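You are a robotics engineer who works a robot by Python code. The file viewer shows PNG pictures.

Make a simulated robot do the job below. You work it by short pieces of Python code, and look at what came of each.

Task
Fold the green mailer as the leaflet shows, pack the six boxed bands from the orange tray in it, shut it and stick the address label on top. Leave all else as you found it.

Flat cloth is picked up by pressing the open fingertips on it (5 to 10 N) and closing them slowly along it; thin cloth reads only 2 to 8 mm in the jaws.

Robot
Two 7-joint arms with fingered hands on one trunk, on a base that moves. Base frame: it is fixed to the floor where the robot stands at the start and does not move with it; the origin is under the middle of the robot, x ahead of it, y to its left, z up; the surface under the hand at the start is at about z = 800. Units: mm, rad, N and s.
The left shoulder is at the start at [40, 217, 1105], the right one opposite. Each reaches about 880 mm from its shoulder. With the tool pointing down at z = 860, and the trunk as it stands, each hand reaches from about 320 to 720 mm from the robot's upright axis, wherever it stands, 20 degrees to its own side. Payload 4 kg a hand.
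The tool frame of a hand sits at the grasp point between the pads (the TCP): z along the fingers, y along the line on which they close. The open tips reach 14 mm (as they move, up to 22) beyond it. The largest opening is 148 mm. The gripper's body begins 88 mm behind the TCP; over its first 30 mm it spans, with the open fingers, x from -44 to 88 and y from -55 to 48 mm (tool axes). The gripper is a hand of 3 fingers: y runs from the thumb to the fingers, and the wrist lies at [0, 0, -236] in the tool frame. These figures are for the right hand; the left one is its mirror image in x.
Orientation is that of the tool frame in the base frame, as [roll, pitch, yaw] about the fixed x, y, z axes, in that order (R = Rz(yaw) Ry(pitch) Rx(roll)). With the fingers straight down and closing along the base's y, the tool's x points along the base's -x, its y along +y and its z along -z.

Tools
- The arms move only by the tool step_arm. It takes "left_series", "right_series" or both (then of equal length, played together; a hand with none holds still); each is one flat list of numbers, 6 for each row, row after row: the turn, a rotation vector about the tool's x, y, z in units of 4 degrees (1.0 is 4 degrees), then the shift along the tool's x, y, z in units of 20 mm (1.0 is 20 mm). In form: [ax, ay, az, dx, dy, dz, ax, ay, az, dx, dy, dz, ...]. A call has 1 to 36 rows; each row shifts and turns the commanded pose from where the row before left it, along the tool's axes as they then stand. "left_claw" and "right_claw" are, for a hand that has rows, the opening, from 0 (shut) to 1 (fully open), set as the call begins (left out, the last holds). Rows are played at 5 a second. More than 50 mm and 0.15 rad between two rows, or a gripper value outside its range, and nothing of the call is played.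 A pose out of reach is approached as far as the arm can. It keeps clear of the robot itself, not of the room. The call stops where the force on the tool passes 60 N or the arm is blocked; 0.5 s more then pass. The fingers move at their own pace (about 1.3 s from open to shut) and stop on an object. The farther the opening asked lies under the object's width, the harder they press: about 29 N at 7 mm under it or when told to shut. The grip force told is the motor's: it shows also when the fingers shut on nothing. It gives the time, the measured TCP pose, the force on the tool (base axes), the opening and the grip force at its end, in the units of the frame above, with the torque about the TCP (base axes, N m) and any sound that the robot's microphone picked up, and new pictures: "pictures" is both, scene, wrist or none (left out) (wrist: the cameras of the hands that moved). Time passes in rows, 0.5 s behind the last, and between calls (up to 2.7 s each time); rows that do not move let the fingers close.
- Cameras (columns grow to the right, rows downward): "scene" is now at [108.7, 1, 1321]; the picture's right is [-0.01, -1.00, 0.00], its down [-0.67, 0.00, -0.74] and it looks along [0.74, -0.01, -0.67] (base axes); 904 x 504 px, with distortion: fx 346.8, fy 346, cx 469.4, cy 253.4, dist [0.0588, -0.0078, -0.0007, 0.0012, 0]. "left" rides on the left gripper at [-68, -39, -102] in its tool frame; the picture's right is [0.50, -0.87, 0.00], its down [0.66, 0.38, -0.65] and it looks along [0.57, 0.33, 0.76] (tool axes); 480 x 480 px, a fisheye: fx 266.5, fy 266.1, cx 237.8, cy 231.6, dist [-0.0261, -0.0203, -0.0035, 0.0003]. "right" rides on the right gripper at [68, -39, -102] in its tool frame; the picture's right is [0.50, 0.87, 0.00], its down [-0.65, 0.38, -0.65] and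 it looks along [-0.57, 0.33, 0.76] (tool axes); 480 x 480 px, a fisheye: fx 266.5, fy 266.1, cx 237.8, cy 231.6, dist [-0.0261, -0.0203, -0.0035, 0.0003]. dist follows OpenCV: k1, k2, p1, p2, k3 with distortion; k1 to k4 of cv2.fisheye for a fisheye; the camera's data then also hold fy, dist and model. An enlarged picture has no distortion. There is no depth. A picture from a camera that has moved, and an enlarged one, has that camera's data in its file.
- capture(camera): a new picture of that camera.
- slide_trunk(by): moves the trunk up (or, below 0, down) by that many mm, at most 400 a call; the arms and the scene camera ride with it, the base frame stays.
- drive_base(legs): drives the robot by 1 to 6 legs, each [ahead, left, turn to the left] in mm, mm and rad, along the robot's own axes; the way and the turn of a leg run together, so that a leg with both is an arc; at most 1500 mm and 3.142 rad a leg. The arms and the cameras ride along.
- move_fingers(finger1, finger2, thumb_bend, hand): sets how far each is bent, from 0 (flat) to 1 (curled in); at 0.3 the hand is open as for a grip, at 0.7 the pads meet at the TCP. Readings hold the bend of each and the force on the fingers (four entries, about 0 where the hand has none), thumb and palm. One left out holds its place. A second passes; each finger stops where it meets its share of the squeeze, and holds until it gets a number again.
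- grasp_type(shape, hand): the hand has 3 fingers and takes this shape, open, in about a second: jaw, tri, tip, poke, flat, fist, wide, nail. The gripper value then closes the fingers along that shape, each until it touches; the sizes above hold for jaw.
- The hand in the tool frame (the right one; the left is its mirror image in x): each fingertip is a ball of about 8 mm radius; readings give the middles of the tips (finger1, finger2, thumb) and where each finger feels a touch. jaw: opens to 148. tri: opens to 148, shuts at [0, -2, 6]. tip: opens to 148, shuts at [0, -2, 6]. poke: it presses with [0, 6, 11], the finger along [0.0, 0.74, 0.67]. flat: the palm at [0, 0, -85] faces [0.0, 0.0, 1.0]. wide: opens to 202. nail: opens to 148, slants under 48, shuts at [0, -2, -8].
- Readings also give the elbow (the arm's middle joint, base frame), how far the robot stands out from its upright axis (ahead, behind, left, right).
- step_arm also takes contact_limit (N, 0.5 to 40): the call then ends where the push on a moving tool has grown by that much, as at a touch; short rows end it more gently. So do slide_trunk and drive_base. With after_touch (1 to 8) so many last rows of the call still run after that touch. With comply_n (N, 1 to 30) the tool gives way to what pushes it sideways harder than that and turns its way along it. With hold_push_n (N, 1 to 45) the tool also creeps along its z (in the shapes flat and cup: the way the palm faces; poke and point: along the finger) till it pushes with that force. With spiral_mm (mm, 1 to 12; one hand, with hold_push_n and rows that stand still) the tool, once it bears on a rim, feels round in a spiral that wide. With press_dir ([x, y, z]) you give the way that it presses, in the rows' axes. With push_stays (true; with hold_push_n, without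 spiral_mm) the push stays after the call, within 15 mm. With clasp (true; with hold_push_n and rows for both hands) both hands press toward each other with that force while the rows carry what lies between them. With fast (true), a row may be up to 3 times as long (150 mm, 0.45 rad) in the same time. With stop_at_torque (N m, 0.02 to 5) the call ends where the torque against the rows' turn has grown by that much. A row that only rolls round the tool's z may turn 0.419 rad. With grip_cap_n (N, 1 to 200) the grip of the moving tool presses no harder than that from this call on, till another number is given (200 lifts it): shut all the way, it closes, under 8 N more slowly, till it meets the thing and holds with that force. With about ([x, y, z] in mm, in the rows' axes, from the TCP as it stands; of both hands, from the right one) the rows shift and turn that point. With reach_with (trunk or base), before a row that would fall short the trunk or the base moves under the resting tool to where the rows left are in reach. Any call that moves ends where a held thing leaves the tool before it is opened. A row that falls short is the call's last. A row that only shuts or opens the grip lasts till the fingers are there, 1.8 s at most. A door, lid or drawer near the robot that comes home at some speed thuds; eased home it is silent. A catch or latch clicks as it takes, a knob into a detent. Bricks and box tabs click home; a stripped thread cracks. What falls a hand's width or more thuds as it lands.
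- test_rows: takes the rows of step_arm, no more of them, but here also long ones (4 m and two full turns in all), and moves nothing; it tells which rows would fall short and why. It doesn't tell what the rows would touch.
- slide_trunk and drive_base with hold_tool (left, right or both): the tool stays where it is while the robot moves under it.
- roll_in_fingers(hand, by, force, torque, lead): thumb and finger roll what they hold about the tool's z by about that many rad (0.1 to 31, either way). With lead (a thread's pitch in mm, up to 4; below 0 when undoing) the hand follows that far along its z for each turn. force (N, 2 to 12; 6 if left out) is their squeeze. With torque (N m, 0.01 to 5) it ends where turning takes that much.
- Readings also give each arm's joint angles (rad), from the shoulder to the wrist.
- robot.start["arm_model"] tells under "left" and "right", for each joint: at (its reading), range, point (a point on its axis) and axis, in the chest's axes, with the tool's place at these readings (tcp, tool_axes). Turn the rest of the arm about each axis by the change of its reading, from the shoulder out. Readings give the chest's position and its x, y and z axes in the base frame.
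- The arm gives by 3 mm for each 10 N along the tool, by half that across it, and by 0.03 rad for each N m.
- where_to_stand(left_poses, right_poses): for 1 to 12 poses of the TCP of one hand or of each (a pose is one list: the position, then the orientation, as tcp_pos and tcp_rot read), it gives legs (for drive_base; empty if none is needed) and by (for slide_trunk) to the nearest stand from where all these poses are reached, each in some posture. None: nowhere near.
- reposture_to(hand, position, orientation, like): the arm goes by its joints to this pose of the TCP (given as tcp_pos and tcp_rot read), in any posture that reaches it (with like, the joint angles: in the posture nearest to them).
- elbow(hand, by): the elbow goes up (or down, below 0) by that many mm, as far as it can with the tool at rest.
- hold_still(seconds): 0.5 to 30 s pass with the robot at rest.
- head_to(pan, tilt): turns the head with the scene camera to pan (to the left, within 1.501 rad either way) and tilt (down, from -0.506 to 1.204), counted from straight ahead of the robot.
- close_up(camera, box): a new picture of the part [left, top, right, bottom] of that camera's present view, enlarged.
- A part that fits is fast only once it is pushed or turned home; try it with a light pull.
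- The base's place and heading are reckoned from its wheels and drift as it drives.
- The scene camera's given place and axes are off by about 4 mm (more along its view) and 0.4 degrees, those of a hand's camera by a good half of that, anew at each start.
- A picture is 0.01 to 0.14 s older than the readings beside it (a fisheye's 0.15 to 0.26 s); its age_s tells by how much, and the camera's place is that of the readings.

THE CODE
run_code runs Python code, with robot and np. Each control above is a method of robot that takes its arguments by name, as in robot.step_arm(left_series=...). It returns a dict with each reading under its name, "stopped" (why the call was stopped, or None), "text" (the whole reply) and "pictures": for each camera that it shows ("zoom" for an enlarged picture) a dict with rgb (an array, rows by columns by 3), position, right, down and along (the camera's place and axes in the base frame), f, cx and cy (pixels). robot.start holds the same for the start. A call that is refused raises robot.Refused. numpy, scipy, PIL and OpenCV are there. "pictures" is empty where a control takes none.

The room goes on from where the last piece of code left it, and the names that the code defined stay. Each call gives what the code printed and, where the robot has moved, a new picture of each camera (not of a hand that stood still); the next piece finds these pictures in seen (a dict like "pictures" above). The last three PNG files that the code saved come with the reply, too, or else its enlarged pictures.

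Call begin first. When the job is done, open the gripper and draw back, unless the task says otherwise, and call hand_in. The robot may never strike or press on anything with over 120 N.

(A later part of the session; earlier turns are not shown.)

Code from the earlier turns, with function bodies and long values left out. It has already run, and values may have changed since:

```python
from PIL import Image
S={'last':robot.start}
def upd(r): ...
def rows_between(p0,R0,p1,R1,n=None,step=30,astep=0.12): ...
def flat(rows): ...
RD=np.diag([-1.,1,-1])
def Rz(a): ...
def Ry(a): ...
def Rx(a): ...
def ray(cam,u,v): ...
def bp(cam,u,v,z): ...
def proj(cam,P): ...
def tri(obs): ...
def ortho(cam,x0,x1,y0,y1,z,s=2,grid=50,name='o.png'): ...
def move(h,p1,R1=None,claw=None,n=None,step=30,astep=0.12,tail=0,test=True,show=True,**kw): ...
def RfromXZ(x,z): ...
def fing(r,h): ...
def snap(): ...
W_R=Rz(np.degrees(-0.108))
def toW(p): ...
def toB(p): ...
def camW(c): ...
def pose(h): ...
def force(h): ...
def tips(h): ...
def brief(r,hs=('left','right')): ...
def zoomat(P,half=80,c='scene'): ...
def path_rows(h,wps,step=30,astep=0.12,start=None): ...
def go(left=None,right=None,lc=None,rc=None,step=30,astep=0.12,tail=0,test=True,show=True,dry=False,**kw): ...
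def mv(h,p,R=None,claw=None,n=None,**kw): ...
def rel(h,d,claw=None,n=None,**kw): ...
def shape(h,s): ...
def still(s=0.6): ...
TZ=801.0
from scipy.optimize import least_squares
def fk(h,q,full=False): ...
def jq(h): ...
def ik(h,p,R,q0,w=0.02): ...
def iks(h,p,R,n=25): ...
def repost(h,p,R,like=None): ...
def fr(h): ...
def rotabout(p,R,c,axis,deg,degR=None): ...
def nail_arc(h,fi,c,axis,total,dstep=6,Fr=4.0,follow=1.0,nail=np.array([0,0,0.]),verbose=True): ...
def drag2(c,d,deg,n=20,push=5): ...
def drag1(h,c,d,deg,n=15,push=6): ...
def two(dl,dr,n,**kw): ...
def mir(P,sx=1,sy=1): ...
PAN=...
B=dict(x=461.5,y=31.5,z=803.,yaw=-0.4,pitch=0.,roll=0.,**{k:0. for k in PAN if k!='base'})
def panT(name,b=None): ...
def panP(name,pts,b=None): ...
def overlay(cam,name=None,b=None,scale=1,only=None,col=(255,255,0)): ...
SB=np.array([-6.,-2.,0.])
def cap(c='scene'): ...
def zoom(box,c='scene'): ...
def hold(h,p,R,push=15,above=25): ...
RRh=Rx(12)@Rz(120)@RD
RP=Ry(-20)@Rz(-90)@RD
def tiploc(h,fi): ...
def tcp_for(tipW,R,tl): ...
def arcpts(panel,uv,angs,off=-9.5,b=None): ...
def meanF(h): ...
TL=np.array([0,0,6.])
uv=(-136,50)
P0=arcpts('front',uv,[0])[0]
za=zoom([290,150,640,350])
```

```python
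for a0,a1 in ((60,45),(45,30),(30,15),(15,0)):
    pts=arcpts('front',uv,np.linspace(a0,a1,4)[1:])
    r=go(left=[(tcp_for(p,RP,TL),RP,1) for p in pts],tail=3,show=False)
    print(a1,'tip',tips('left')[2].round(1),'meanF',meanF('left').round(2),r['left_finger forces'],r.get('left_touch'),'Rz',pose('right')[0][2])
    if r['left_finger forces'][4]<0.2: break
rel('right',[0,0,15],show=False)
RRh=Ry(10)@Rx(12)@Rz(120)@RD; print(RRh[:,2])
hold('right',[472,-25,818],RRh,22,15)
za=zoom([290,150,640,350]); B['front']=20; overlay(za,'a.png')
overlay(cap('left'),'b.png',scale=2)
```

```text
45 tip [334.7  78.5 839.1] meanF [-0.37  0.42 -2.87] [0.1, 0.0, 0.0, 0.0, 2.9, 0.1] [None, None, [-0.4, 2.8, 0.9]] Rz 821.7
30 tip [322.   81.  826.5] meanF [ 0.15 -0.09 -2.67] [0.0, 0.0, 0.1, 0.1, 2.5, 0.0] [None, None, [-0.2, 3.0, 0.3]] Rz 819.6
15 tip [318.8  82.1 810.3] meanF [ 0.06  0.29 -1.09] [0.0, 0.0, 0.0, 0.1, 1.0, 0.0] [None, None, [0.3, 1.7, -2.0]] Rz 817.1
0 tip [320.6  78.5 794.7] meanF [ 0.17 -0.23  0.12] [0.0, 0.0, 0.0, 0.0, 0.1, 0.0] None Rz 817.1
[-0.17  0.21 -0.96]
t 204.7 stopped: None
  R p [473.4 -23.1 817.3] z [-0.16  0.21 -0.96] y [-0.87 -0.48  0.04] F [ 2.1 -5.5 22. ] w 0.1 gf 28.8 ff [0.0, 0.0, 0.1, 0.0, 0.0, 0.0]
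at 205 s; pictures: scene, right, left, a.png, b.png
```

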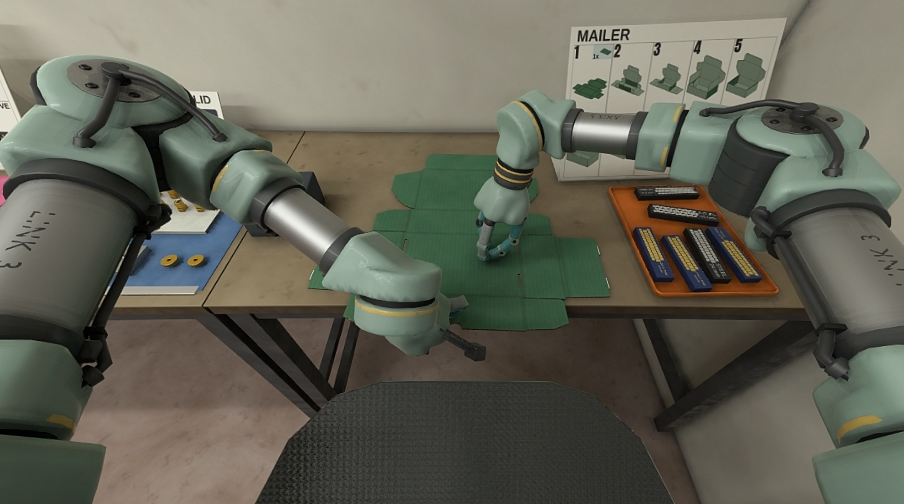

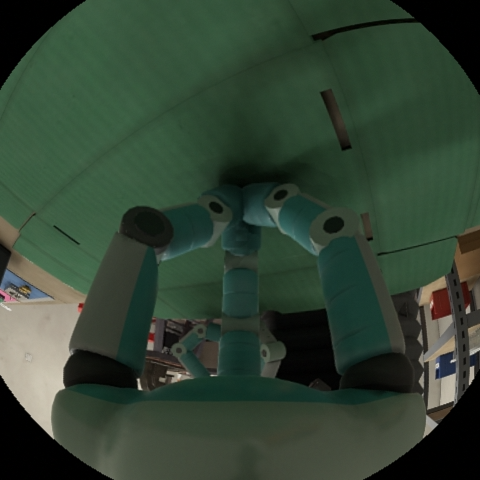

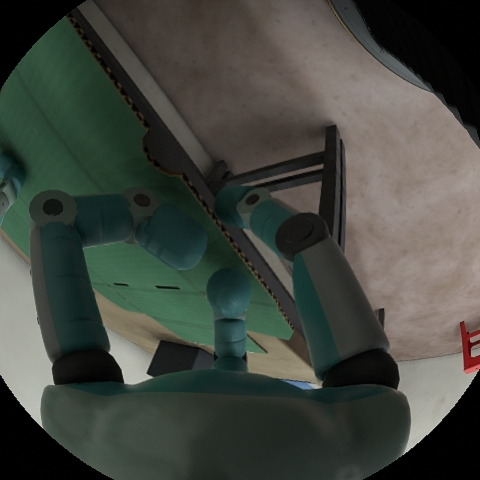

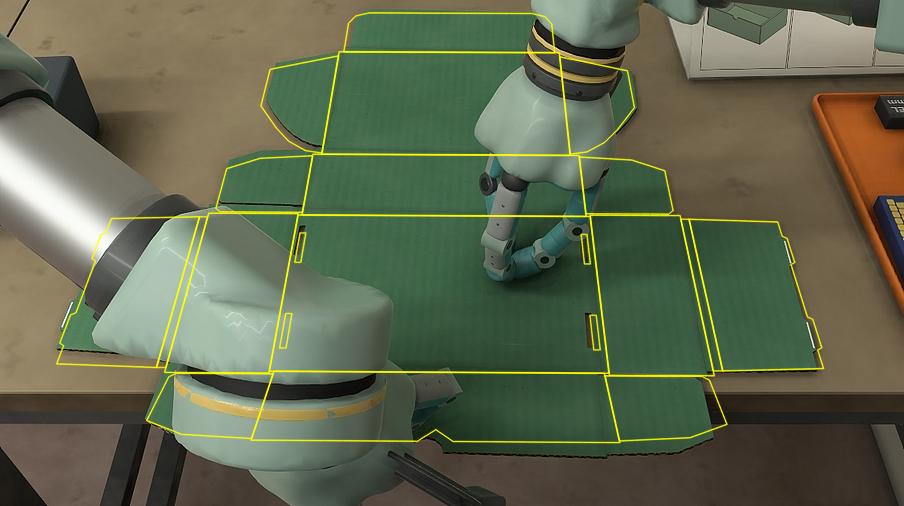

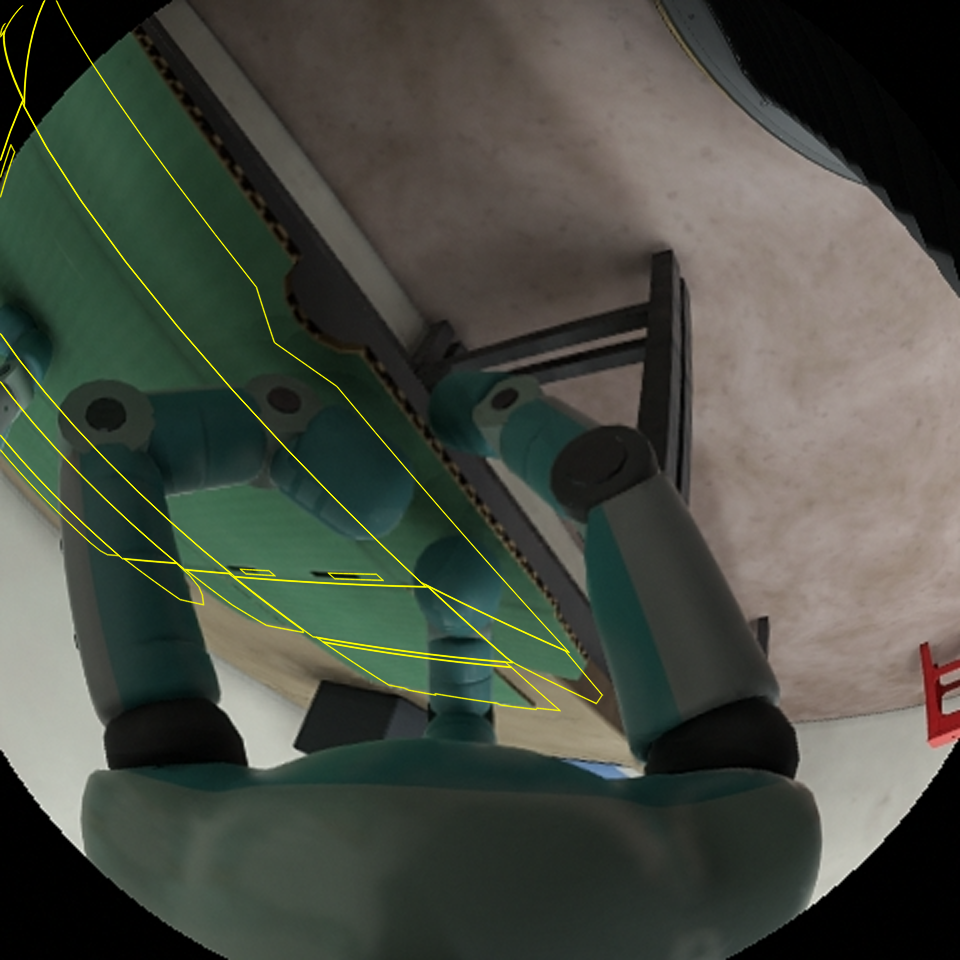

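```python
def fit(obs,keys,verbose=True):
    def f(v):
        b=dict(B);b.update(zip(keys,v))
        return np.concatenate([(proj(c,panP(k,pt,b))[0]-np.array(px))/c['f']*500 for k,pt,c,px in obs])
    s=least_squares(f,[B[k] for k in keys]); B.update(zip(keys,[float(x) for x in s.x]))
    if verbose: print({k:round(B[k],1) for k in keys},'res',s.fun.round(1))
fit([('inR',(-69.5,-263.7),za,(816,369)),('inR',(69.5,-263.7),za,(779,222)),('inL',(-69.5,263.7),za,(57,349)),('beL',(81.5,183),za,(217,200)),('front',(-146,-113),za,(606,456))],['x','y','yaw','front'])
uv=(-136,45)
for a0,a1 in ((5,30),(30,55),(55,80),(80,100)):
    pts=arcpts('front',uv,np.linspace(a0,a1,6)[1:],off=-8)
    r=go(left=[(tcp_for(p,RP,TL),RP,1) for p in pts],tail=3,show=False)
    print(a1,'tip',tips('left')[2].round(1),pts[-1].round(1),'meanF',meanF('left').round(2),r['left_finger forces'],r.get('left_touch'),r['stopped'],'R',pose('right')[0])
za=zoom([290,150,640,350]); B['front']=95; overlay(za,'a.png')
```

```text
{'x': 460.6, 'y': 31.7, 'yaw': -1.8, 'front': 7.0} res [ 0.9  0.1 -1.3  0.3 -0.5 -0.1  0.4 -0.6  0.4  0.1]
30 tip [328.9  81.5 823.8] [330.3  80.9 826.8] meanF [-1.01 -0.22 -4.4 ] [0.0, 0.1, 0.0, 0.1, 4.4, 0.1] [None, None, [-0.6, 3.5, 1.4]] None R [473.43 -22.9  817.3 ]
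55 tip [346.2  80.8 850.7] [345.8  80.4 848.8] meanF [-2.02  0.98 -4.41] [0.0, 0.0, 0.1, 0.1, 4.3, 0.0] [None, None, [0.0, 6.2, 3.8]] None R [473.59 -22.58 817.3 ]
80 tip [369.4  78.9 863.6] [369.   79.7 862.2] meanF [-3.28  1.21 -2.74] [0.1, 0.1, 0.0, 0.0, 3.6, 0.0] [None, None, [0.7, 5.7, 7.6]] None R [473.69 -22.57 817.3 ]
100 tip [391.3  78.5 866.1] [390.4  79.  865. ] meanF [-3.35  0.37 -1.13] [0.0, 0.1, 0.1, 0.1, 3.3, 0.0] [None, None, [-0.4, 4.1, 9.2]] None R [473.69 -22.57 817.3 ]
at 212 s; pictures: scene, left, a.png
```

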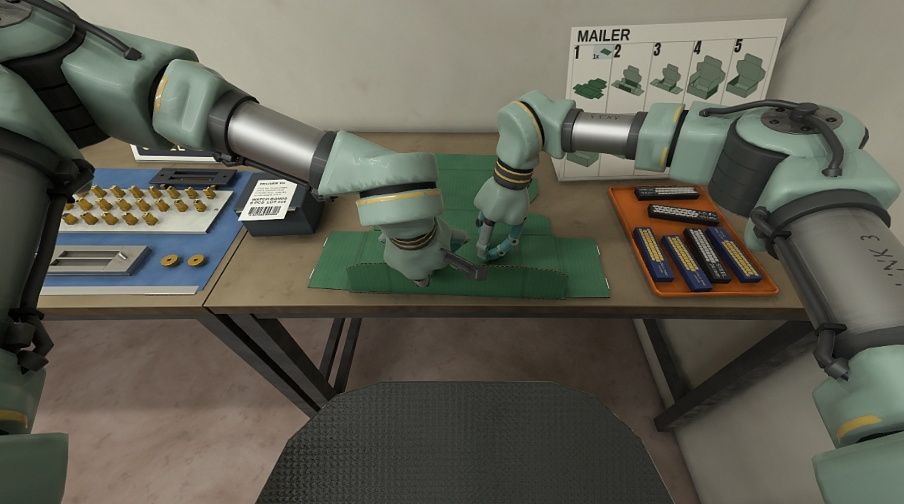

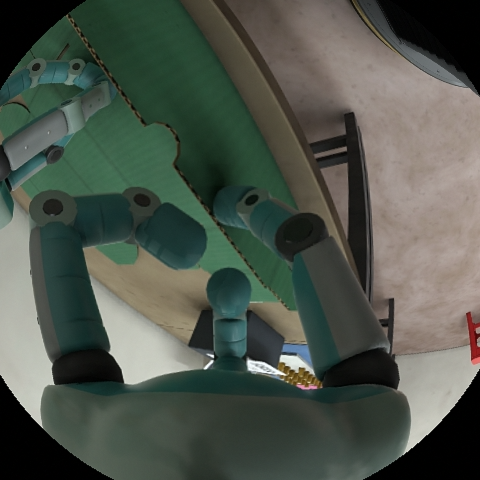

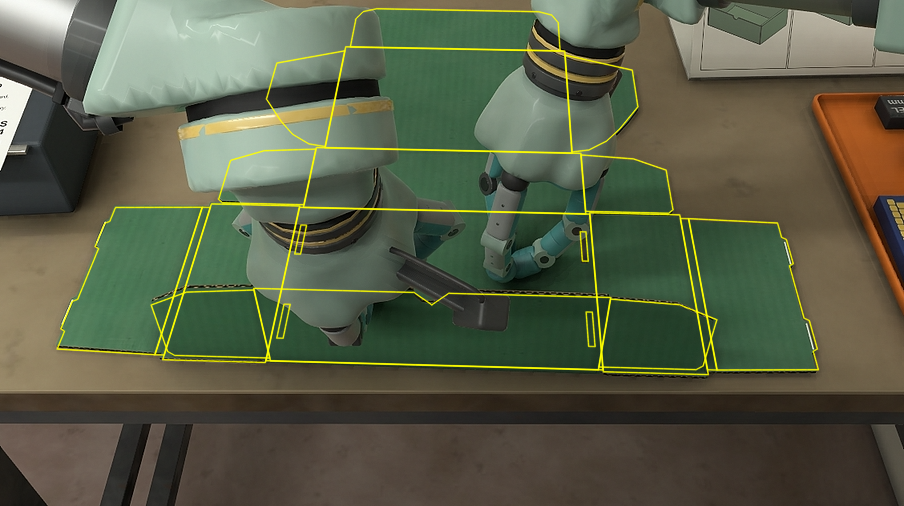

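```python
pts=arcpts('front',uv,np.linspace(100,120,6)[1:],off=-8)
r=go(left=[(tcp_for(p,RP,TL),RP,1) for p in pts],tail=3,show=False)
print('tip',tips('left')[2].round(1),pts[-1].round(1),'meanF',meanF('left').round(2),r['left_finger forces'],r.get('left_touch'),r['stopped'],'R',pose('right')[0])
za=zoom([290,150,640,350]); B['front']=118; overlay(za,'a.png')
pts=arcpts('front',uv,np.linspace(120,70,8)[1:],off=-10)
r=go(left=[(tcp_for(p,RP,TL),RP,1) for p in pts],tail=3,show=False)
print('tip',tips('left')[2].round(1),'meanF',meanF('left').round(2),r['left_finger forces'])
zb=zoom([290,150,640,350]); B['front']=90; overlay(zb,'b.png')
```

```text
tip [412.   78.5 860.2] [411.4  78.3 860.3] meanF [-4.25 -0.43  0.25] [0.1, 0.0, 0.0, 0.0, 4.0, 0.0] [None, None, [-5.3, 1.8, 14.4]] None R [473.59 -22.58 817.3 ]
tip [357.2  78.9 857.5] meanF [-0.68  0.12 -0.05] [0.0, 0.0, 0.1, 0.0, 0.1, 0.0]
at 216 s; pictures: scene, left, a.png, b.png
```

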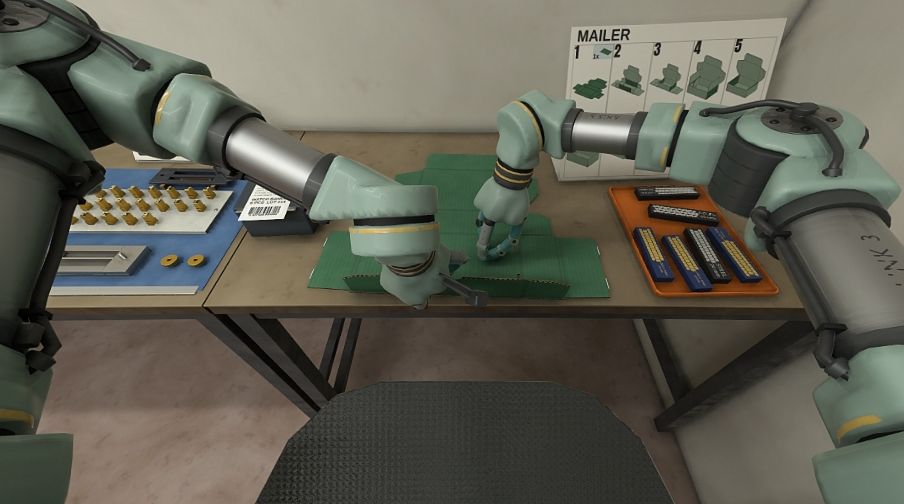

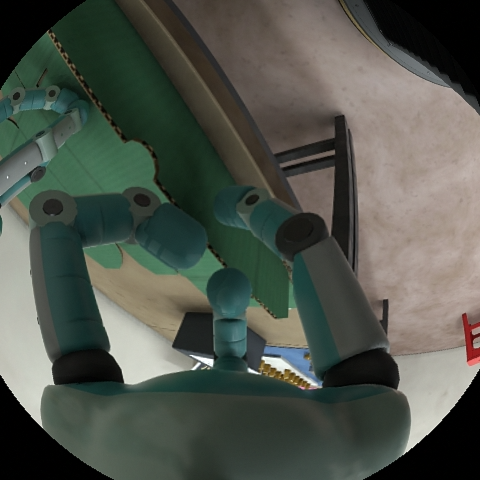

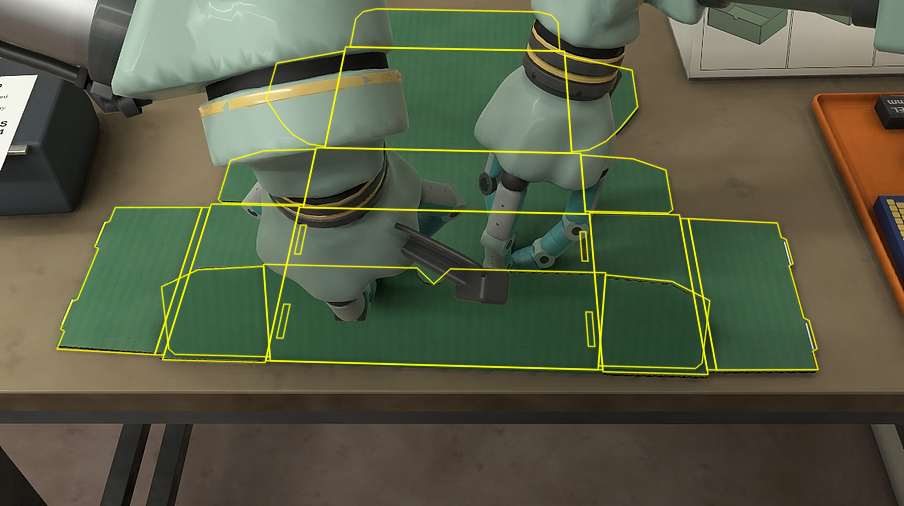

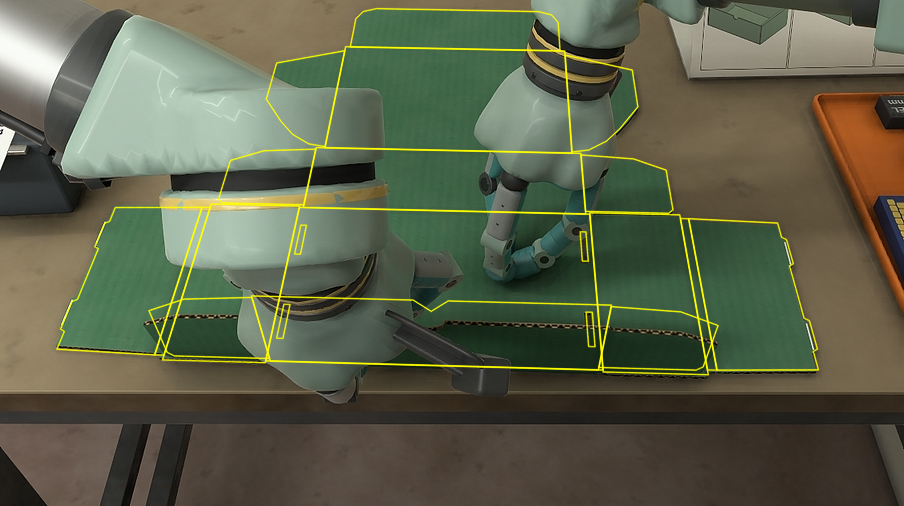

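```python
fit([('front',(-146,-113),zb,(610,327)),('feR',(-128,-183),zb,(716,342)),('feL',(-128,183),zb,(145,323))],['front'])
rel('right',[0,0,12],show=False)
RRh=Ry(10)@Rx(12)@Rz(90)@RD
hold('right',[476,-28,818],RRh,22,12)
RP2=Ry(-15)@Rz(-90)@RD
angs=np.linspace(75,134,13)
pts=arcpts('front',(-135,45),angs,off=-8.5)
r=go(left=[(tcp_for(p,RP2,TL),RP2,1 if i else 3) for i,p in enumerate(pts)],tail=3,show=False)
print('tip',tips('left')[2].round(1),pts[-1].round(1),'meanF',meanF('left').round(2),r['left_finger forces'],r.get('left_touch'),r['stopped'],'R',pose('right')[0])
for i in range(3):
    r=still(3); print(meanF('left').round(2),r['left_finger forces'])
za=zoom([290,150,640,350]); B['front']=133; overlay(za,'a.png')
pts=arcpts('front',(-135,45),np.linspace(134,70,10)[1:],off=-10)
r=go(left=[(tcp_for(p,RP2,TL),RP2,1) for p in pts],tail=3,show=False)
zb=zoom([290,150,640,350]); B['front']=90; overlay(zb,'b.png')
```

```text
{'front': 77.8} res [ 1.5 -0.7  2.3 -0.8 -0.4  1.4]
t 220.1 stopped: None
  R p [475.8 -27.7 817.9] z [-0.15  0.21 -0.97] y [-0.99  0.01  0.16] F [ 1.7 -5.2 21.5] w 0.1 gf 29.6 ff [0.0, 0.0, 0.0, 0.0, 0.1, 0.0]
tip [423.5  77.2 851.9] [423.5  77.9 852.4] meanF [-4.96  0.41  1.76] [0.0, 0.0, 0.0, 0.1, 4.9, 0.0] [None, None, [-4.8, 2.2, 15.0]] None R [475.74 -27.58 817.9 ]
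[-3.9   0.75  1.87] [0.0, 0.0, 0.0, 0.0, 9.1, 0.0]
[-2.66  0.69  2.15] [0.0, 0.0, 0.0, 0.0, 8.5, 0.1]
[-2.41  0.79  1.91] [0.0, 0.1, 0.0, 0.0, 8.6, 0.0]
at 235 s; pictures: scene, right, left, a.png, b.png
```

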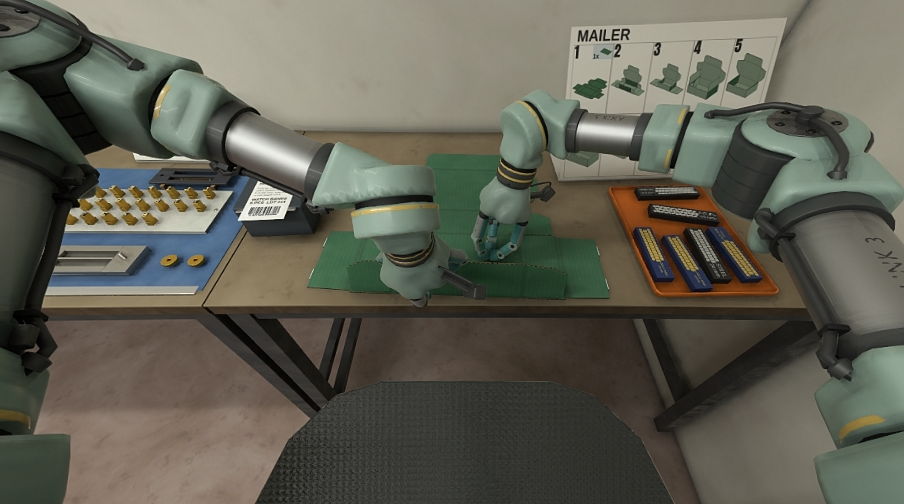

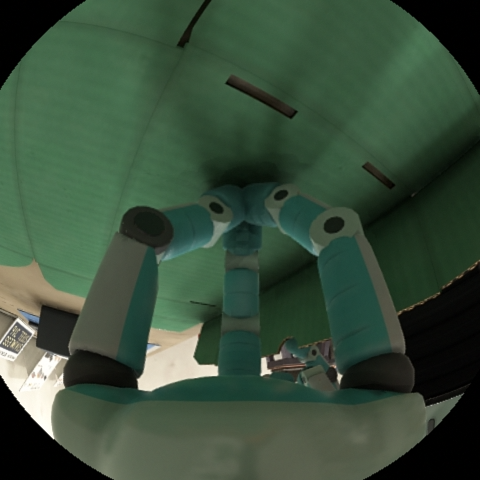

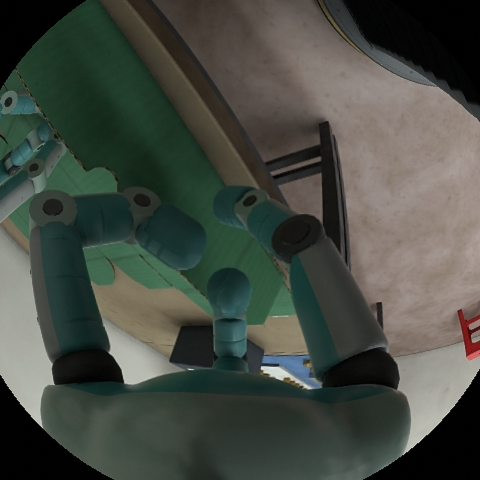

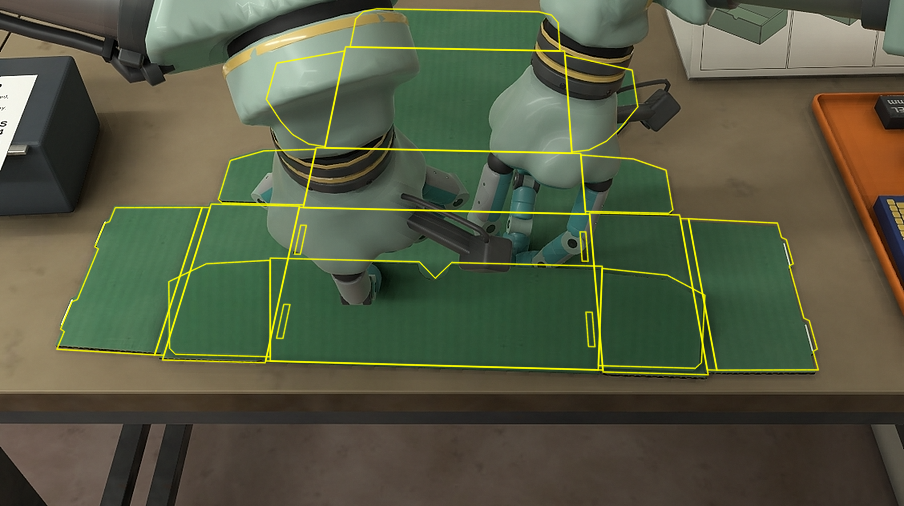

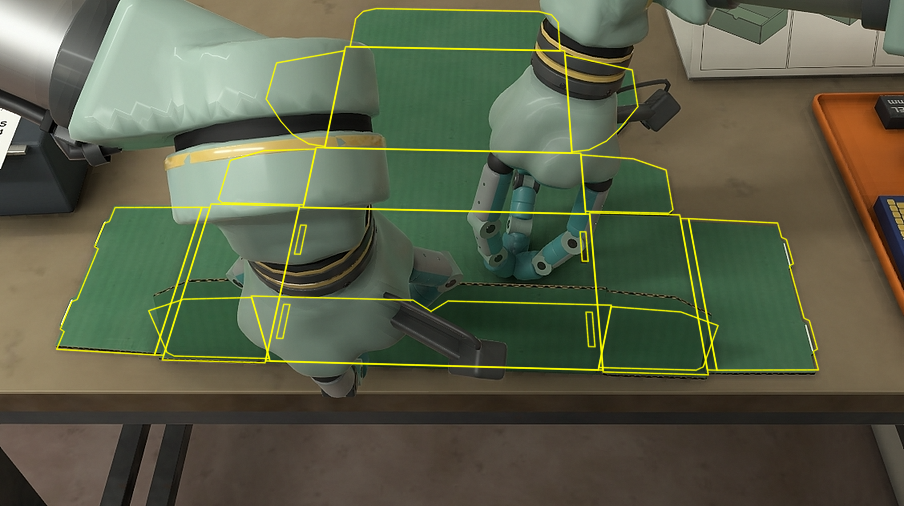

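```python
fit([('front',(-146,-113),zb,(609,287)),('feR',(-128,-183),zb,(713,315)),('feL',(-128,183),zb,(154,295))],['front'])
go(left=[([350,80,900],RP2),([400,260,930],Rz(-60)@RD)],show=False)
still(20)
zb=zoom([290,150,640,350]); overlay(zb,'b.png')
```

```text
{'front': 102.6} res [-0.2  0.1  0.8 -1.8 -0.3  1.4]
at 258 s; pictures: scene, left, b.png
```

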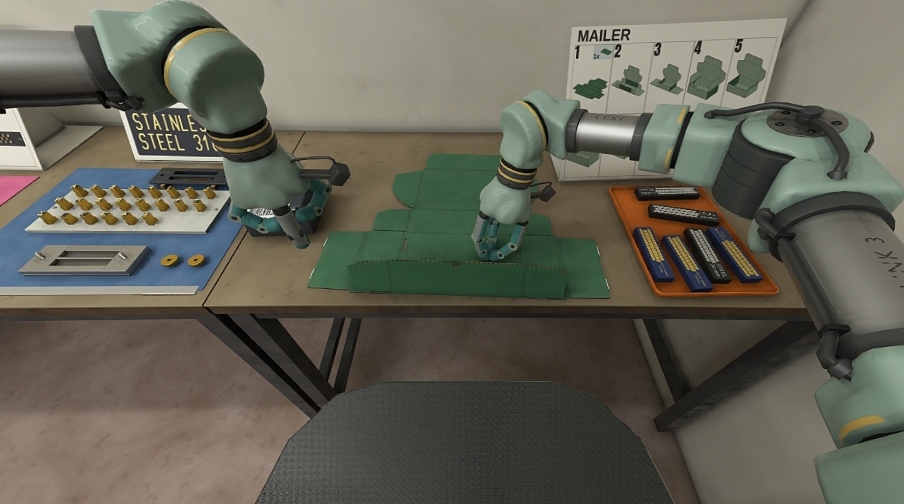

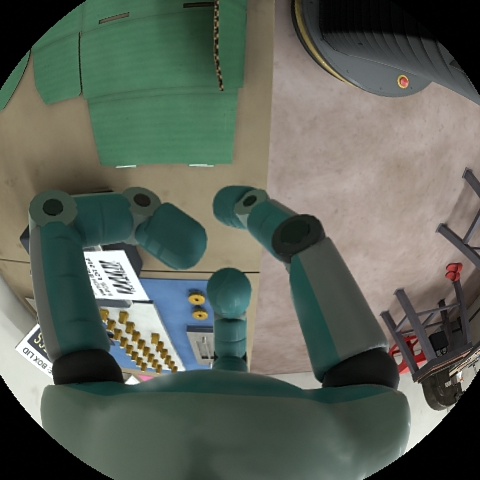

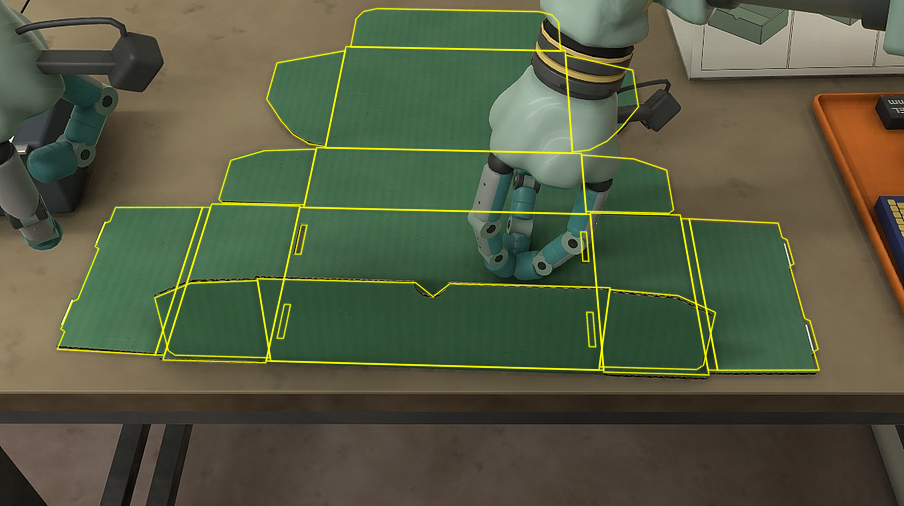

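```python
RQ=Rx(-8)@Rz(90)@RD; print(RQ[:,2])
uv=(-137,75)
pts=arcpts('front',uv,np.linspace(112,56,12),off=7)
go(left=[([430,200,920],Rz(20)@RD),(tcp_for(pts[0],RQ,TL)+[6,0,40],RQ),(tcp_for(pts[0],RQ,TL),RQ,3)])
r=go(left=[(tcp_for(p,RQ,TL),RQ,1) for p in pts[1:]],tail=3,show=False)
print('tip',tips('left')[2].round(1),pts[-1].round(1),'meanF',meanF('left').round(2),r['left_finger forces'],r.get('left_touch'),r['stopped'],'R',pose('right')[0])
za=zoom([290,150,640,350]); B['front']=56; overlay(za,'a.png')
r=go(left=[(tcp_for(p,RQ,TL),RQ,1) for p in pts[::-1][1:]]+[(tcp_for(pts[0],RQ,TL)+[6,0,40],RQ)],show=False)
zb=zoom([290,150,640,350]); B['front']=90; overlay(zb,'b.png')
```

```text
[ 0.   -0.14 -0.99]
t 263.5 stopped: None
  L p [417.4 109.8 864.5] z [ 0.   -0.13 -0.99] y [-1. -0. -0.] F [-0.6  0.6 -0.3] w 0.0 gf 0.0 ff [0.0, 0.0, 0.0, 0.0, 0.0, 0.0]
tip [360.7 110.5 858.7] [359.4 110.  858.7] meanF [ 1.73 -0.16  0.16] [0.1, 0.0, 0.0, 0.0, 1.2, 0.0] [None, None, [-1.1, 5.6, 9.1]] None R [475.6  -27.19 817.9 ]
at 270 s; pictures: scene, left, a.png, b.png
```

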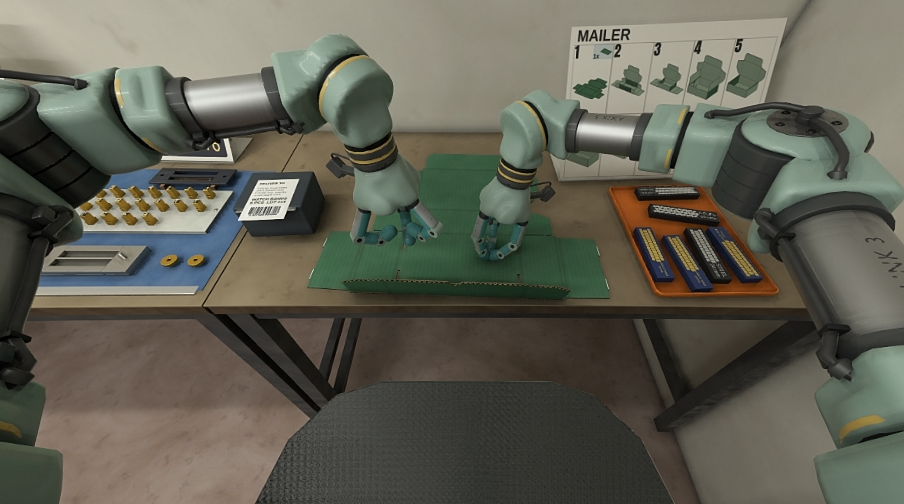

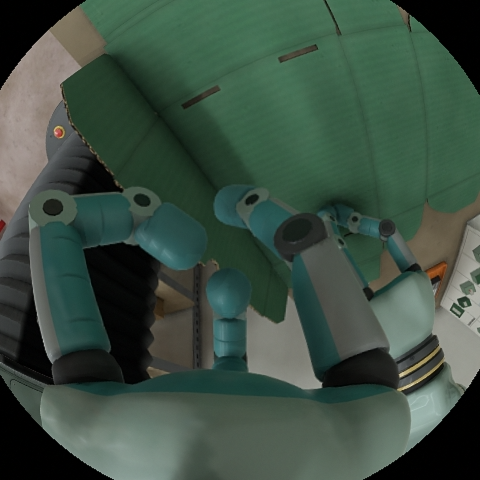

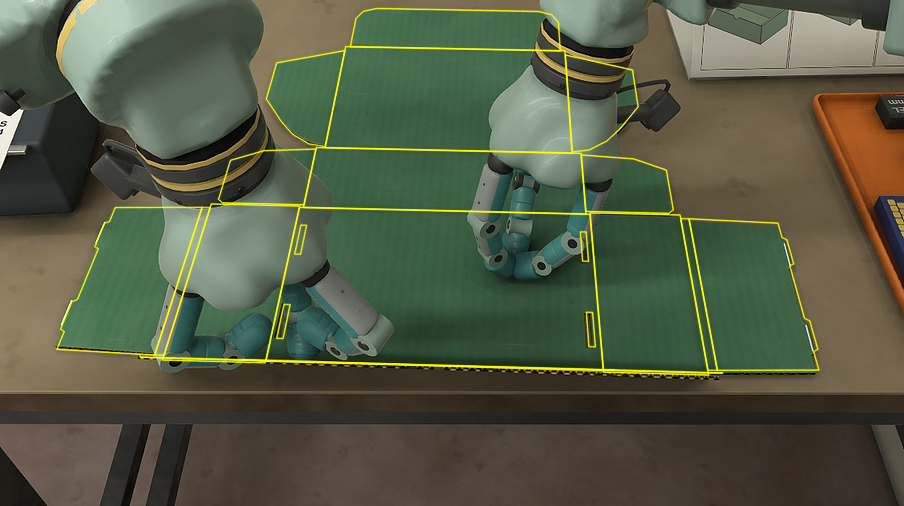

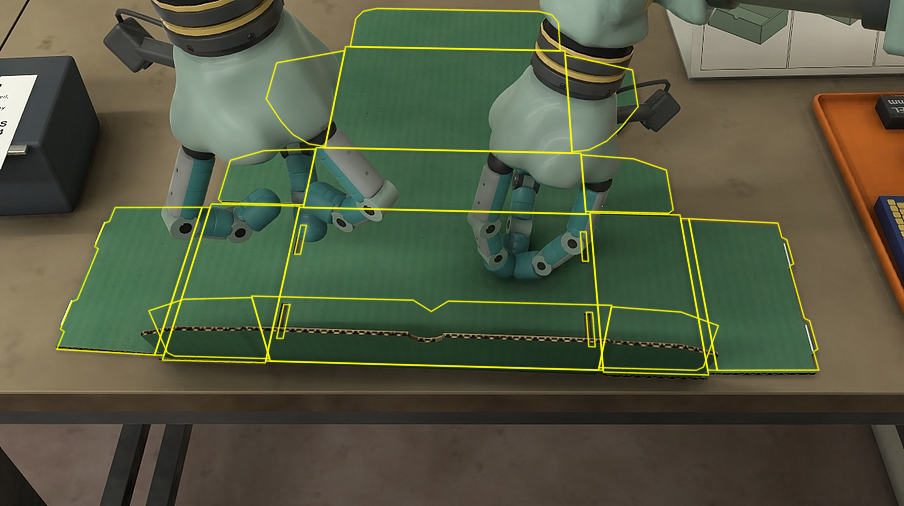

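```python
fit([('front',(-146,-113),zb,(608,341)),('front',(-146,113),zb,(247,328))],['front'])
go(left=[([400,200,930],Rz(90)@RD)],right=[(pose('right')[0]+[0,0,50],None),([470,-200,920],Rz(30)@RD)],show=False)
r=upd(robot.drive_base(legs=[[75,0,0]])); print(toW([r['robot x, y, heading'][0],r['robot x, y, heading'][1],0]),r['robot x, y, heading'])
shape('left','jaw'); shape('right','poke')
r=upd(robot.head_to(pan=0,tilt=0.85))
zb=zoom([260,150,660,385]); overlay(zb,'b.png')
```

```text
{'front': 70.8} res [ 3.1 -1.  -1.2  0.8]
[16.53 13.56  0.  ] [116.3, -14.4, -0.101]
at 278 s; pictures: scene, right, left, b.png
```

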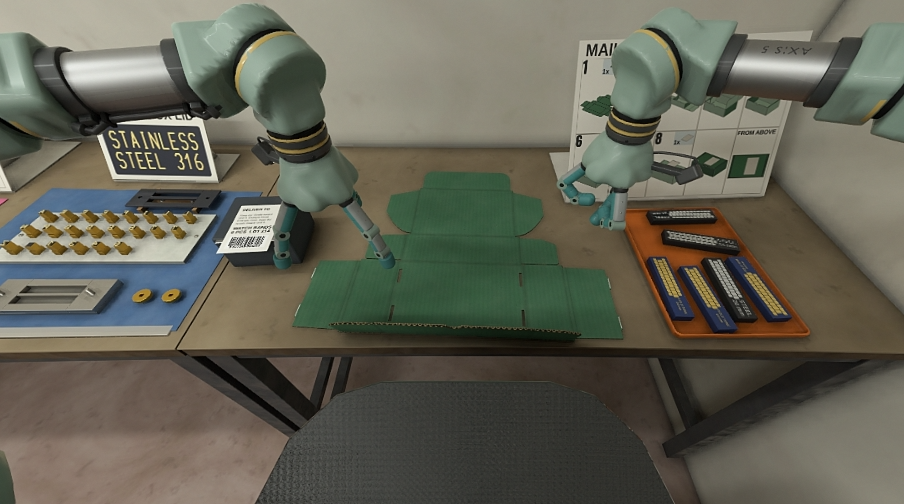

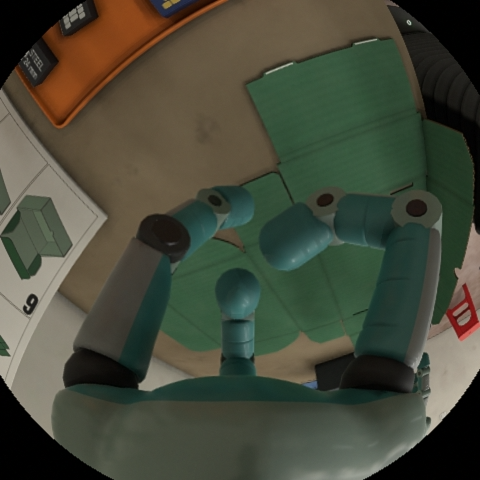

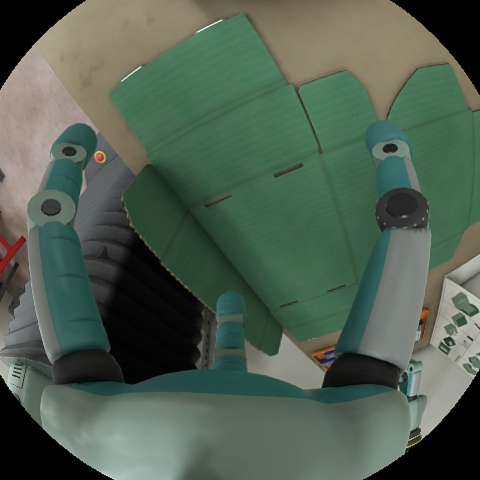

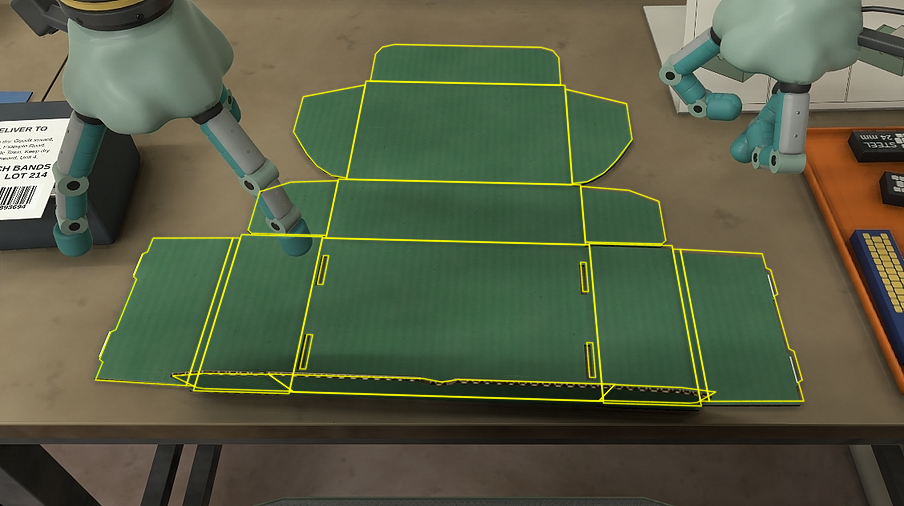

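```python
def finger_pts(rt,zt,k):
    def f(q):
        a1=q[0];a2=a1-q[1];a3=a2-k*q[1]
        return [36+51*np.sin(a1)+36*np.sin(a2)+20*np.sin(a3)-rt,-88+51*np.cos(a1)+36*np.cos(a2)+20*np.cos(a3)-zt]
    q=least_squares(f,[0.5,0.6],bounds=([-1,0],[1.4,2])).x
    a1=q[0];a2=a1-q[1]
    m=np.array([36+51*np.sin(a1),-88+51*np.cos(a1)]);d=m+36*np.array([np.sin(a2),np.cos(a2)])
    return np.array([[36,-88],m,d,[rt,zt]])
def hand_model(h,tipsl=None,ks=None):
    if tipsl is None: tipsl=S['last'][h+'_fingertips']
    sx=1 if h=='right' else -1
    dirs=[np.array([0.866*sx,0.5]),np.array([-0.866*sx,0.5]),np.array([0,-1.])]
    out=[]
    for i,(t,dv) in enumerate(zip(tipsl,dirs)):
        rt=np.array(t[:2])@dv;k=ks[i] if ks else (1.0 if (t[2]<-3 and rt<60) else 0.25)
        P=finger_pts(rt,t[2],k)
        for j,(n,rad) in enumerate(((5,10),(4,9.5),(3,8.5))):
            for s in np.linspace(0,1,n+1)[1:]:
                q=P[j]*(1-s)+P[j+1]*s; out.append(('f%d%s'%(i,'pmd'[j]),np.r_[dv*q[0],q[1]],rad))
    for a in np.radians(np.arange(0,360,60)+30): out.append(('palm',np.array([26*np.cos(a),26*np.sin(a),-108]),23))
    out+=[('palm',np.array([0,0,-128.]),38),('flange',np.array([0,0,-165.]),36),('wrist',np.array([0,0,-200.]),48),('wrist',np.array([0,0,-238.]),60),('cam',np.array([72*sx,-41,-110.]),22),('cam',np.array([48*sx,-27,-115.]),12)]
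    return [o[0] for o in out],np.array([o[1] for o in out]),np.array([o[2] for o in out])
def polydist(P2,poly):
    poly=np.array(poly,float);d=np.full(len(P2),1e9);ins=np.zeros(len(P2),bool)
    for i in range(len(poly)):
        a=poly[i];b=poly[(i+1)%len(poly)];e=b-a
        t=np.clip(((P2-a)@e)/(e@e),0,1);d=np.minimum(d,np.linalg.norm(P2-a-t[:,None]*e,axis=1))
        if a[1]!=b[1]: ins^=((a[1]>P2[:,1])!=(b[1]>P2[:,1]))&(P2[:,0]<a[0]+(P2[:,1]-a[1])*e[0]/e[1])
    return np.where(ins,0,d)
OBS={}
def clear(hm,p,R,b=None,thr=6,other=None,skip=()):
    names,L,rad=hm;Pw=np.array(p)+L@R.T;res=[]
    def add(k,d):
        for g in set(names):
            idx=[i for i,n in enumerate(names) if n==g];m=d[idx].min()
            if m<thr: res.append((k,g,round(float(m))))
    for k in PAN:
        if k in skip: continue
        Rk,t=panT(k,b);Q=(Pw-t)@Rk
        add(k,np.hypot(polydist(Q[:,:2],PAN[k][3]),Q[:,2]+1)-1-rad)
    add('table',np.where(Pw[:,0]>365,Pw[:,2]-TZ,np.hypot(365-Pw[:,0],np.maximum(Pw[:,2]-TZ,0)))-rad)
    for k,(c,Rk,hs) in OBS.items():
        Q=np.abs((Pw-c)@Rk)-hs; add(k,np.linalg.norm(np.maximum(Q,0),axis=1)-rad-8)
    if other is not None:
        (n2,L2,r2),p2,R2=other;P2=np.array(p2)+L2@R2.T
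        add('otherhand',(np.linalg.norm(Pw[:,None]-P2[None],axis=2)-r2[None]).min(1)-rad-5)
    return sorted(res,key=lambda x:x[2])
sc=cap(); 
zd=zoom([200,185,335,280]); Image.fromarray(zd['rgb']).save('a.png')
s0=camW(robot.start['pictures']['scene']); s0['position']=s0['position']+SB
print('leaflet TL',tri([(s0,604,88),(sc,578,40)]),'BL',bp(sc,572,199,801),'plate',bp(sc,549,153,801),'BR',bp(sc,770,197,801))
cl=cap('left');Image.fromarray(cl['rgb']).save('b.png')
```

```text
leaflet TL (array([ 909.49, -202.39, 1049.08]), [np.float64(0.004393505578969657), np.float64(0.004393505578805919)]) BL [ 718.06 -212.82  801.  ] plate [ 898.23 -188.28  801.  ] BR [ 718.74 -630.13  801.  ]
at 278 s; pictures: a.png, b.png
```

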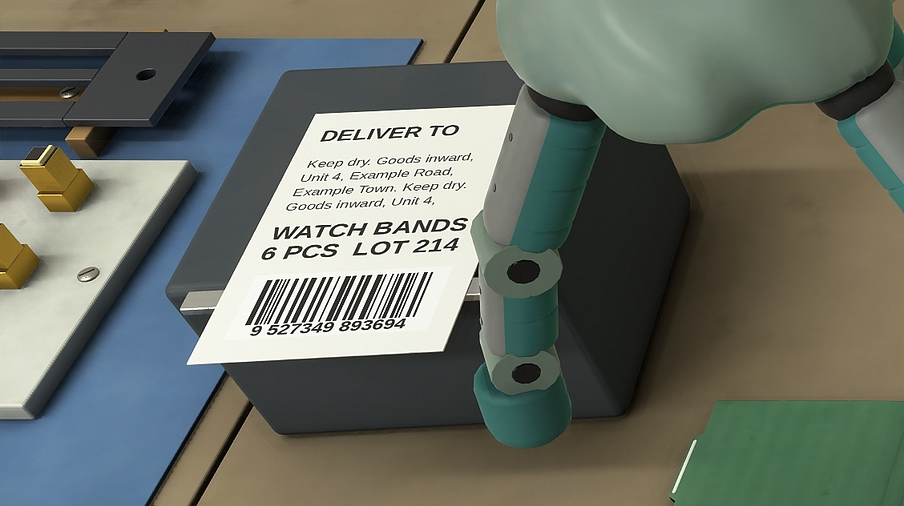

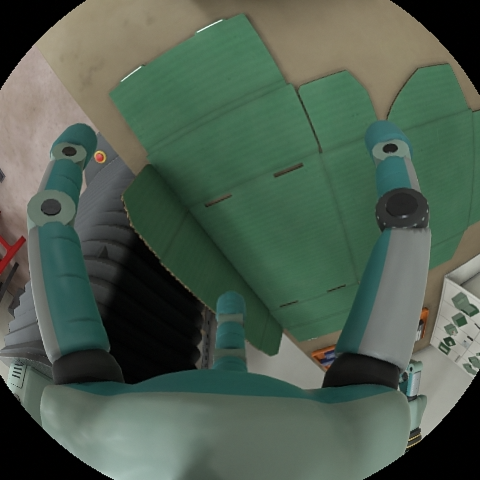

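```python
A=bp(zd,278,434,801);Bq=bp(zd,627,416,801);print('disp bottom',A,Bq,bp(zd,690,212,801))
for z in (860,870,880,890): print(z,bp(zd,168,293,z),bp(zd,288,72,z),'label',bp(zd,188,364,z),bp(zd,443,350,z),bp(zd,315,114,z))
OBS={'disp':(np.array([600,382,838.]),np.eye(3),np.array([90,60,42.])),
     'leaf':(np.array([800,-420,935.]),Ry(30),np.array([30,215,160.])),
     'tray':(np.array([535,-407,815.]),np.eye(3),np.array([150,108,18.]))}
POKE=[[-17,10,-33],[17,10,-33],[0,0,6]]
hmP=hand_model('left',POKE,[1.05,1.05,0.45])
def bb(**k): d=dict(B);d.update(k);return d
def rotpan(name,b):
    return panT(name,b)[0]
for tilt in (20,30):
  print('tilt',tilt)
  for a in (5,30,55,80,105):
    b=bb(back=a,lid=min(a,35)*0.35,dustL=min(a,35)*0.55)
    tip=panP('dustL',[200,143,-9.5],b)
    fol=min(a*1.1,70) if a<90 else 85
    R=Rz(B['yaw'])@Ry(-fol)@Rx(-tilt)@Rz(180)@RD
    p=tcp_for(tip,R,TL); q,e,an,m=ik('left',p,R,np.array([1.7,0.7,-1.6,1.7,-2,1.9,1.9]))
    print(a,tip.round(0),R[:,2],clear(hmP,p,R,b,thr=3),'ik',q.round(2),round(e),round(m,2))
```

```text
disp bottom [524.9  444.01 801.  ] [533.14 325.06 801.  ] [635.33 332.71 801.  ]
860 [536.74 455.8  860.  ] [648.18 464.64 860.  ] label [505.85 434.76 860.  ] [511.86 356.04 860.  ] [625.01 444.9  860.  ]
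870 [527.35 445.88 870.  ] [636.28 454.53 870.  ] label [497.15 425.31 870.  ] [503.03 348.37 870.  ] [613.64 435.23 870.  ]
880 [517.96 435.97 880.  ] [624.39 444.42 880.  ] label [488.45 415.87 880.  ] [494.2  340.69 880.  ] [602.27 425.56 880.  ]
890 [508.57 426.05 890.  ] [612.5 434.3 890. ] label [479.75 406.43 890.  ] [485.37 333.01 890.  ] [590.9  415.89 890.  ]
tilt 20
5 [665. 169. 808.] [ 0.08 -0.34 -0.94] [('dustL', 'f2m', -8), ('dustL', 'f2d', -5), ('table', 'f2d', -2)] ik [ 1.41  0.48 -1.45  1.04 -1.9   1.53  1.59] 0 0.88
30 [642. 170. 875.] [ 0.5  -0.36 -0.79] [('dustL', 'f2m', -3), ('dustL', 'f2d', -2)] ik [ 1.36  0.78 -1.36  1.76 -2.28  1.21  2.11] 0 0.58
55 [599. 171. 913.] [ 0.81 -0.37 -0.46] [('dustL', 'f2m', -3), ('dustL', 'f2d', -1)] ik [ 0.89  0.88 -0.92  2.18 -2.85  1.19  2.19] 1 0.01
80 [547. 173. 927.] [ 0.87 -0.37 -0.32] [('dustL', 'f2m', -2), ('dustL', 'f1m', -1), ('dustL', 'f2d', -1)] ik [ 0.35  0.62 -0.24  2.36 -2.85  1.31  1.63] 3 0.01
105 [494. 175. 919.] [ 0.92 -0.37 -0.08] [('dustL', 'f1m', -7), ('dustL', 'f1d', -3), ('dustL', 'f2m', -2), ('dustL', 'f2d', -1)] ik [-0.04  0.09  0.11  2.5  -2.85  1.19  0.99] 1 0.01
tilt 30
5 [665. 169. 808.] [ 0.07 -0.5  -0.86] [('dustL', 'f2m', -5), ('dustL', 'f2d', -3), ('table', 'f2d', -2), ('table', 'f2m', 1)] ik [ 1.34  0.51 -1.35  0.98 -1.77  1.5   1.45] 0 0.91
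30 [642. 170. 875.] [ 0.46 -0.51 -0.73] [('dustL', 'f2d', -1), ('dustL', 'f2m', 0)] ik [ 1.28  0.82 -1.28  1.68 -2.03  1.06  1.92] 0 0.83
55 [599. 171. 913.] [ 0.74 -0.52 -0.43] [('dustL', 'f2d', -1), ('dustL', 'f2m', 1)] ik [ 1.    0.99 -1.11  2.12 -2.67  0.81  2.32] 0 0.19
80 [547. 173. 927.] [ 0.8  -0.53 -0.3 ] [('dustL', 'f1m', -2), ('dustL', 'f2d', -1), ('dustL', 'f1d', 1), ('dustL', 'f2m', 1)] ik [ 0.53  0.93 -0.62  2.34 -2.85  0.94  2.11] 0 0.01
105 [494. 175. 919.] [ 0.85 -0.53 -0.08] [('dustL', 'f1m', -9), ('dustL', 'f1d', -5), ('dustL', 'f2d', -1), ('dustL', 'f2m', 1), ('dustL', 'f1p', 2)] ik [ 0.01  0.68 -0.21  2.44 -2.85  0.75  1.7 ] 0 0.01
at 278 s; pictures: none, as the robot has not moved
```

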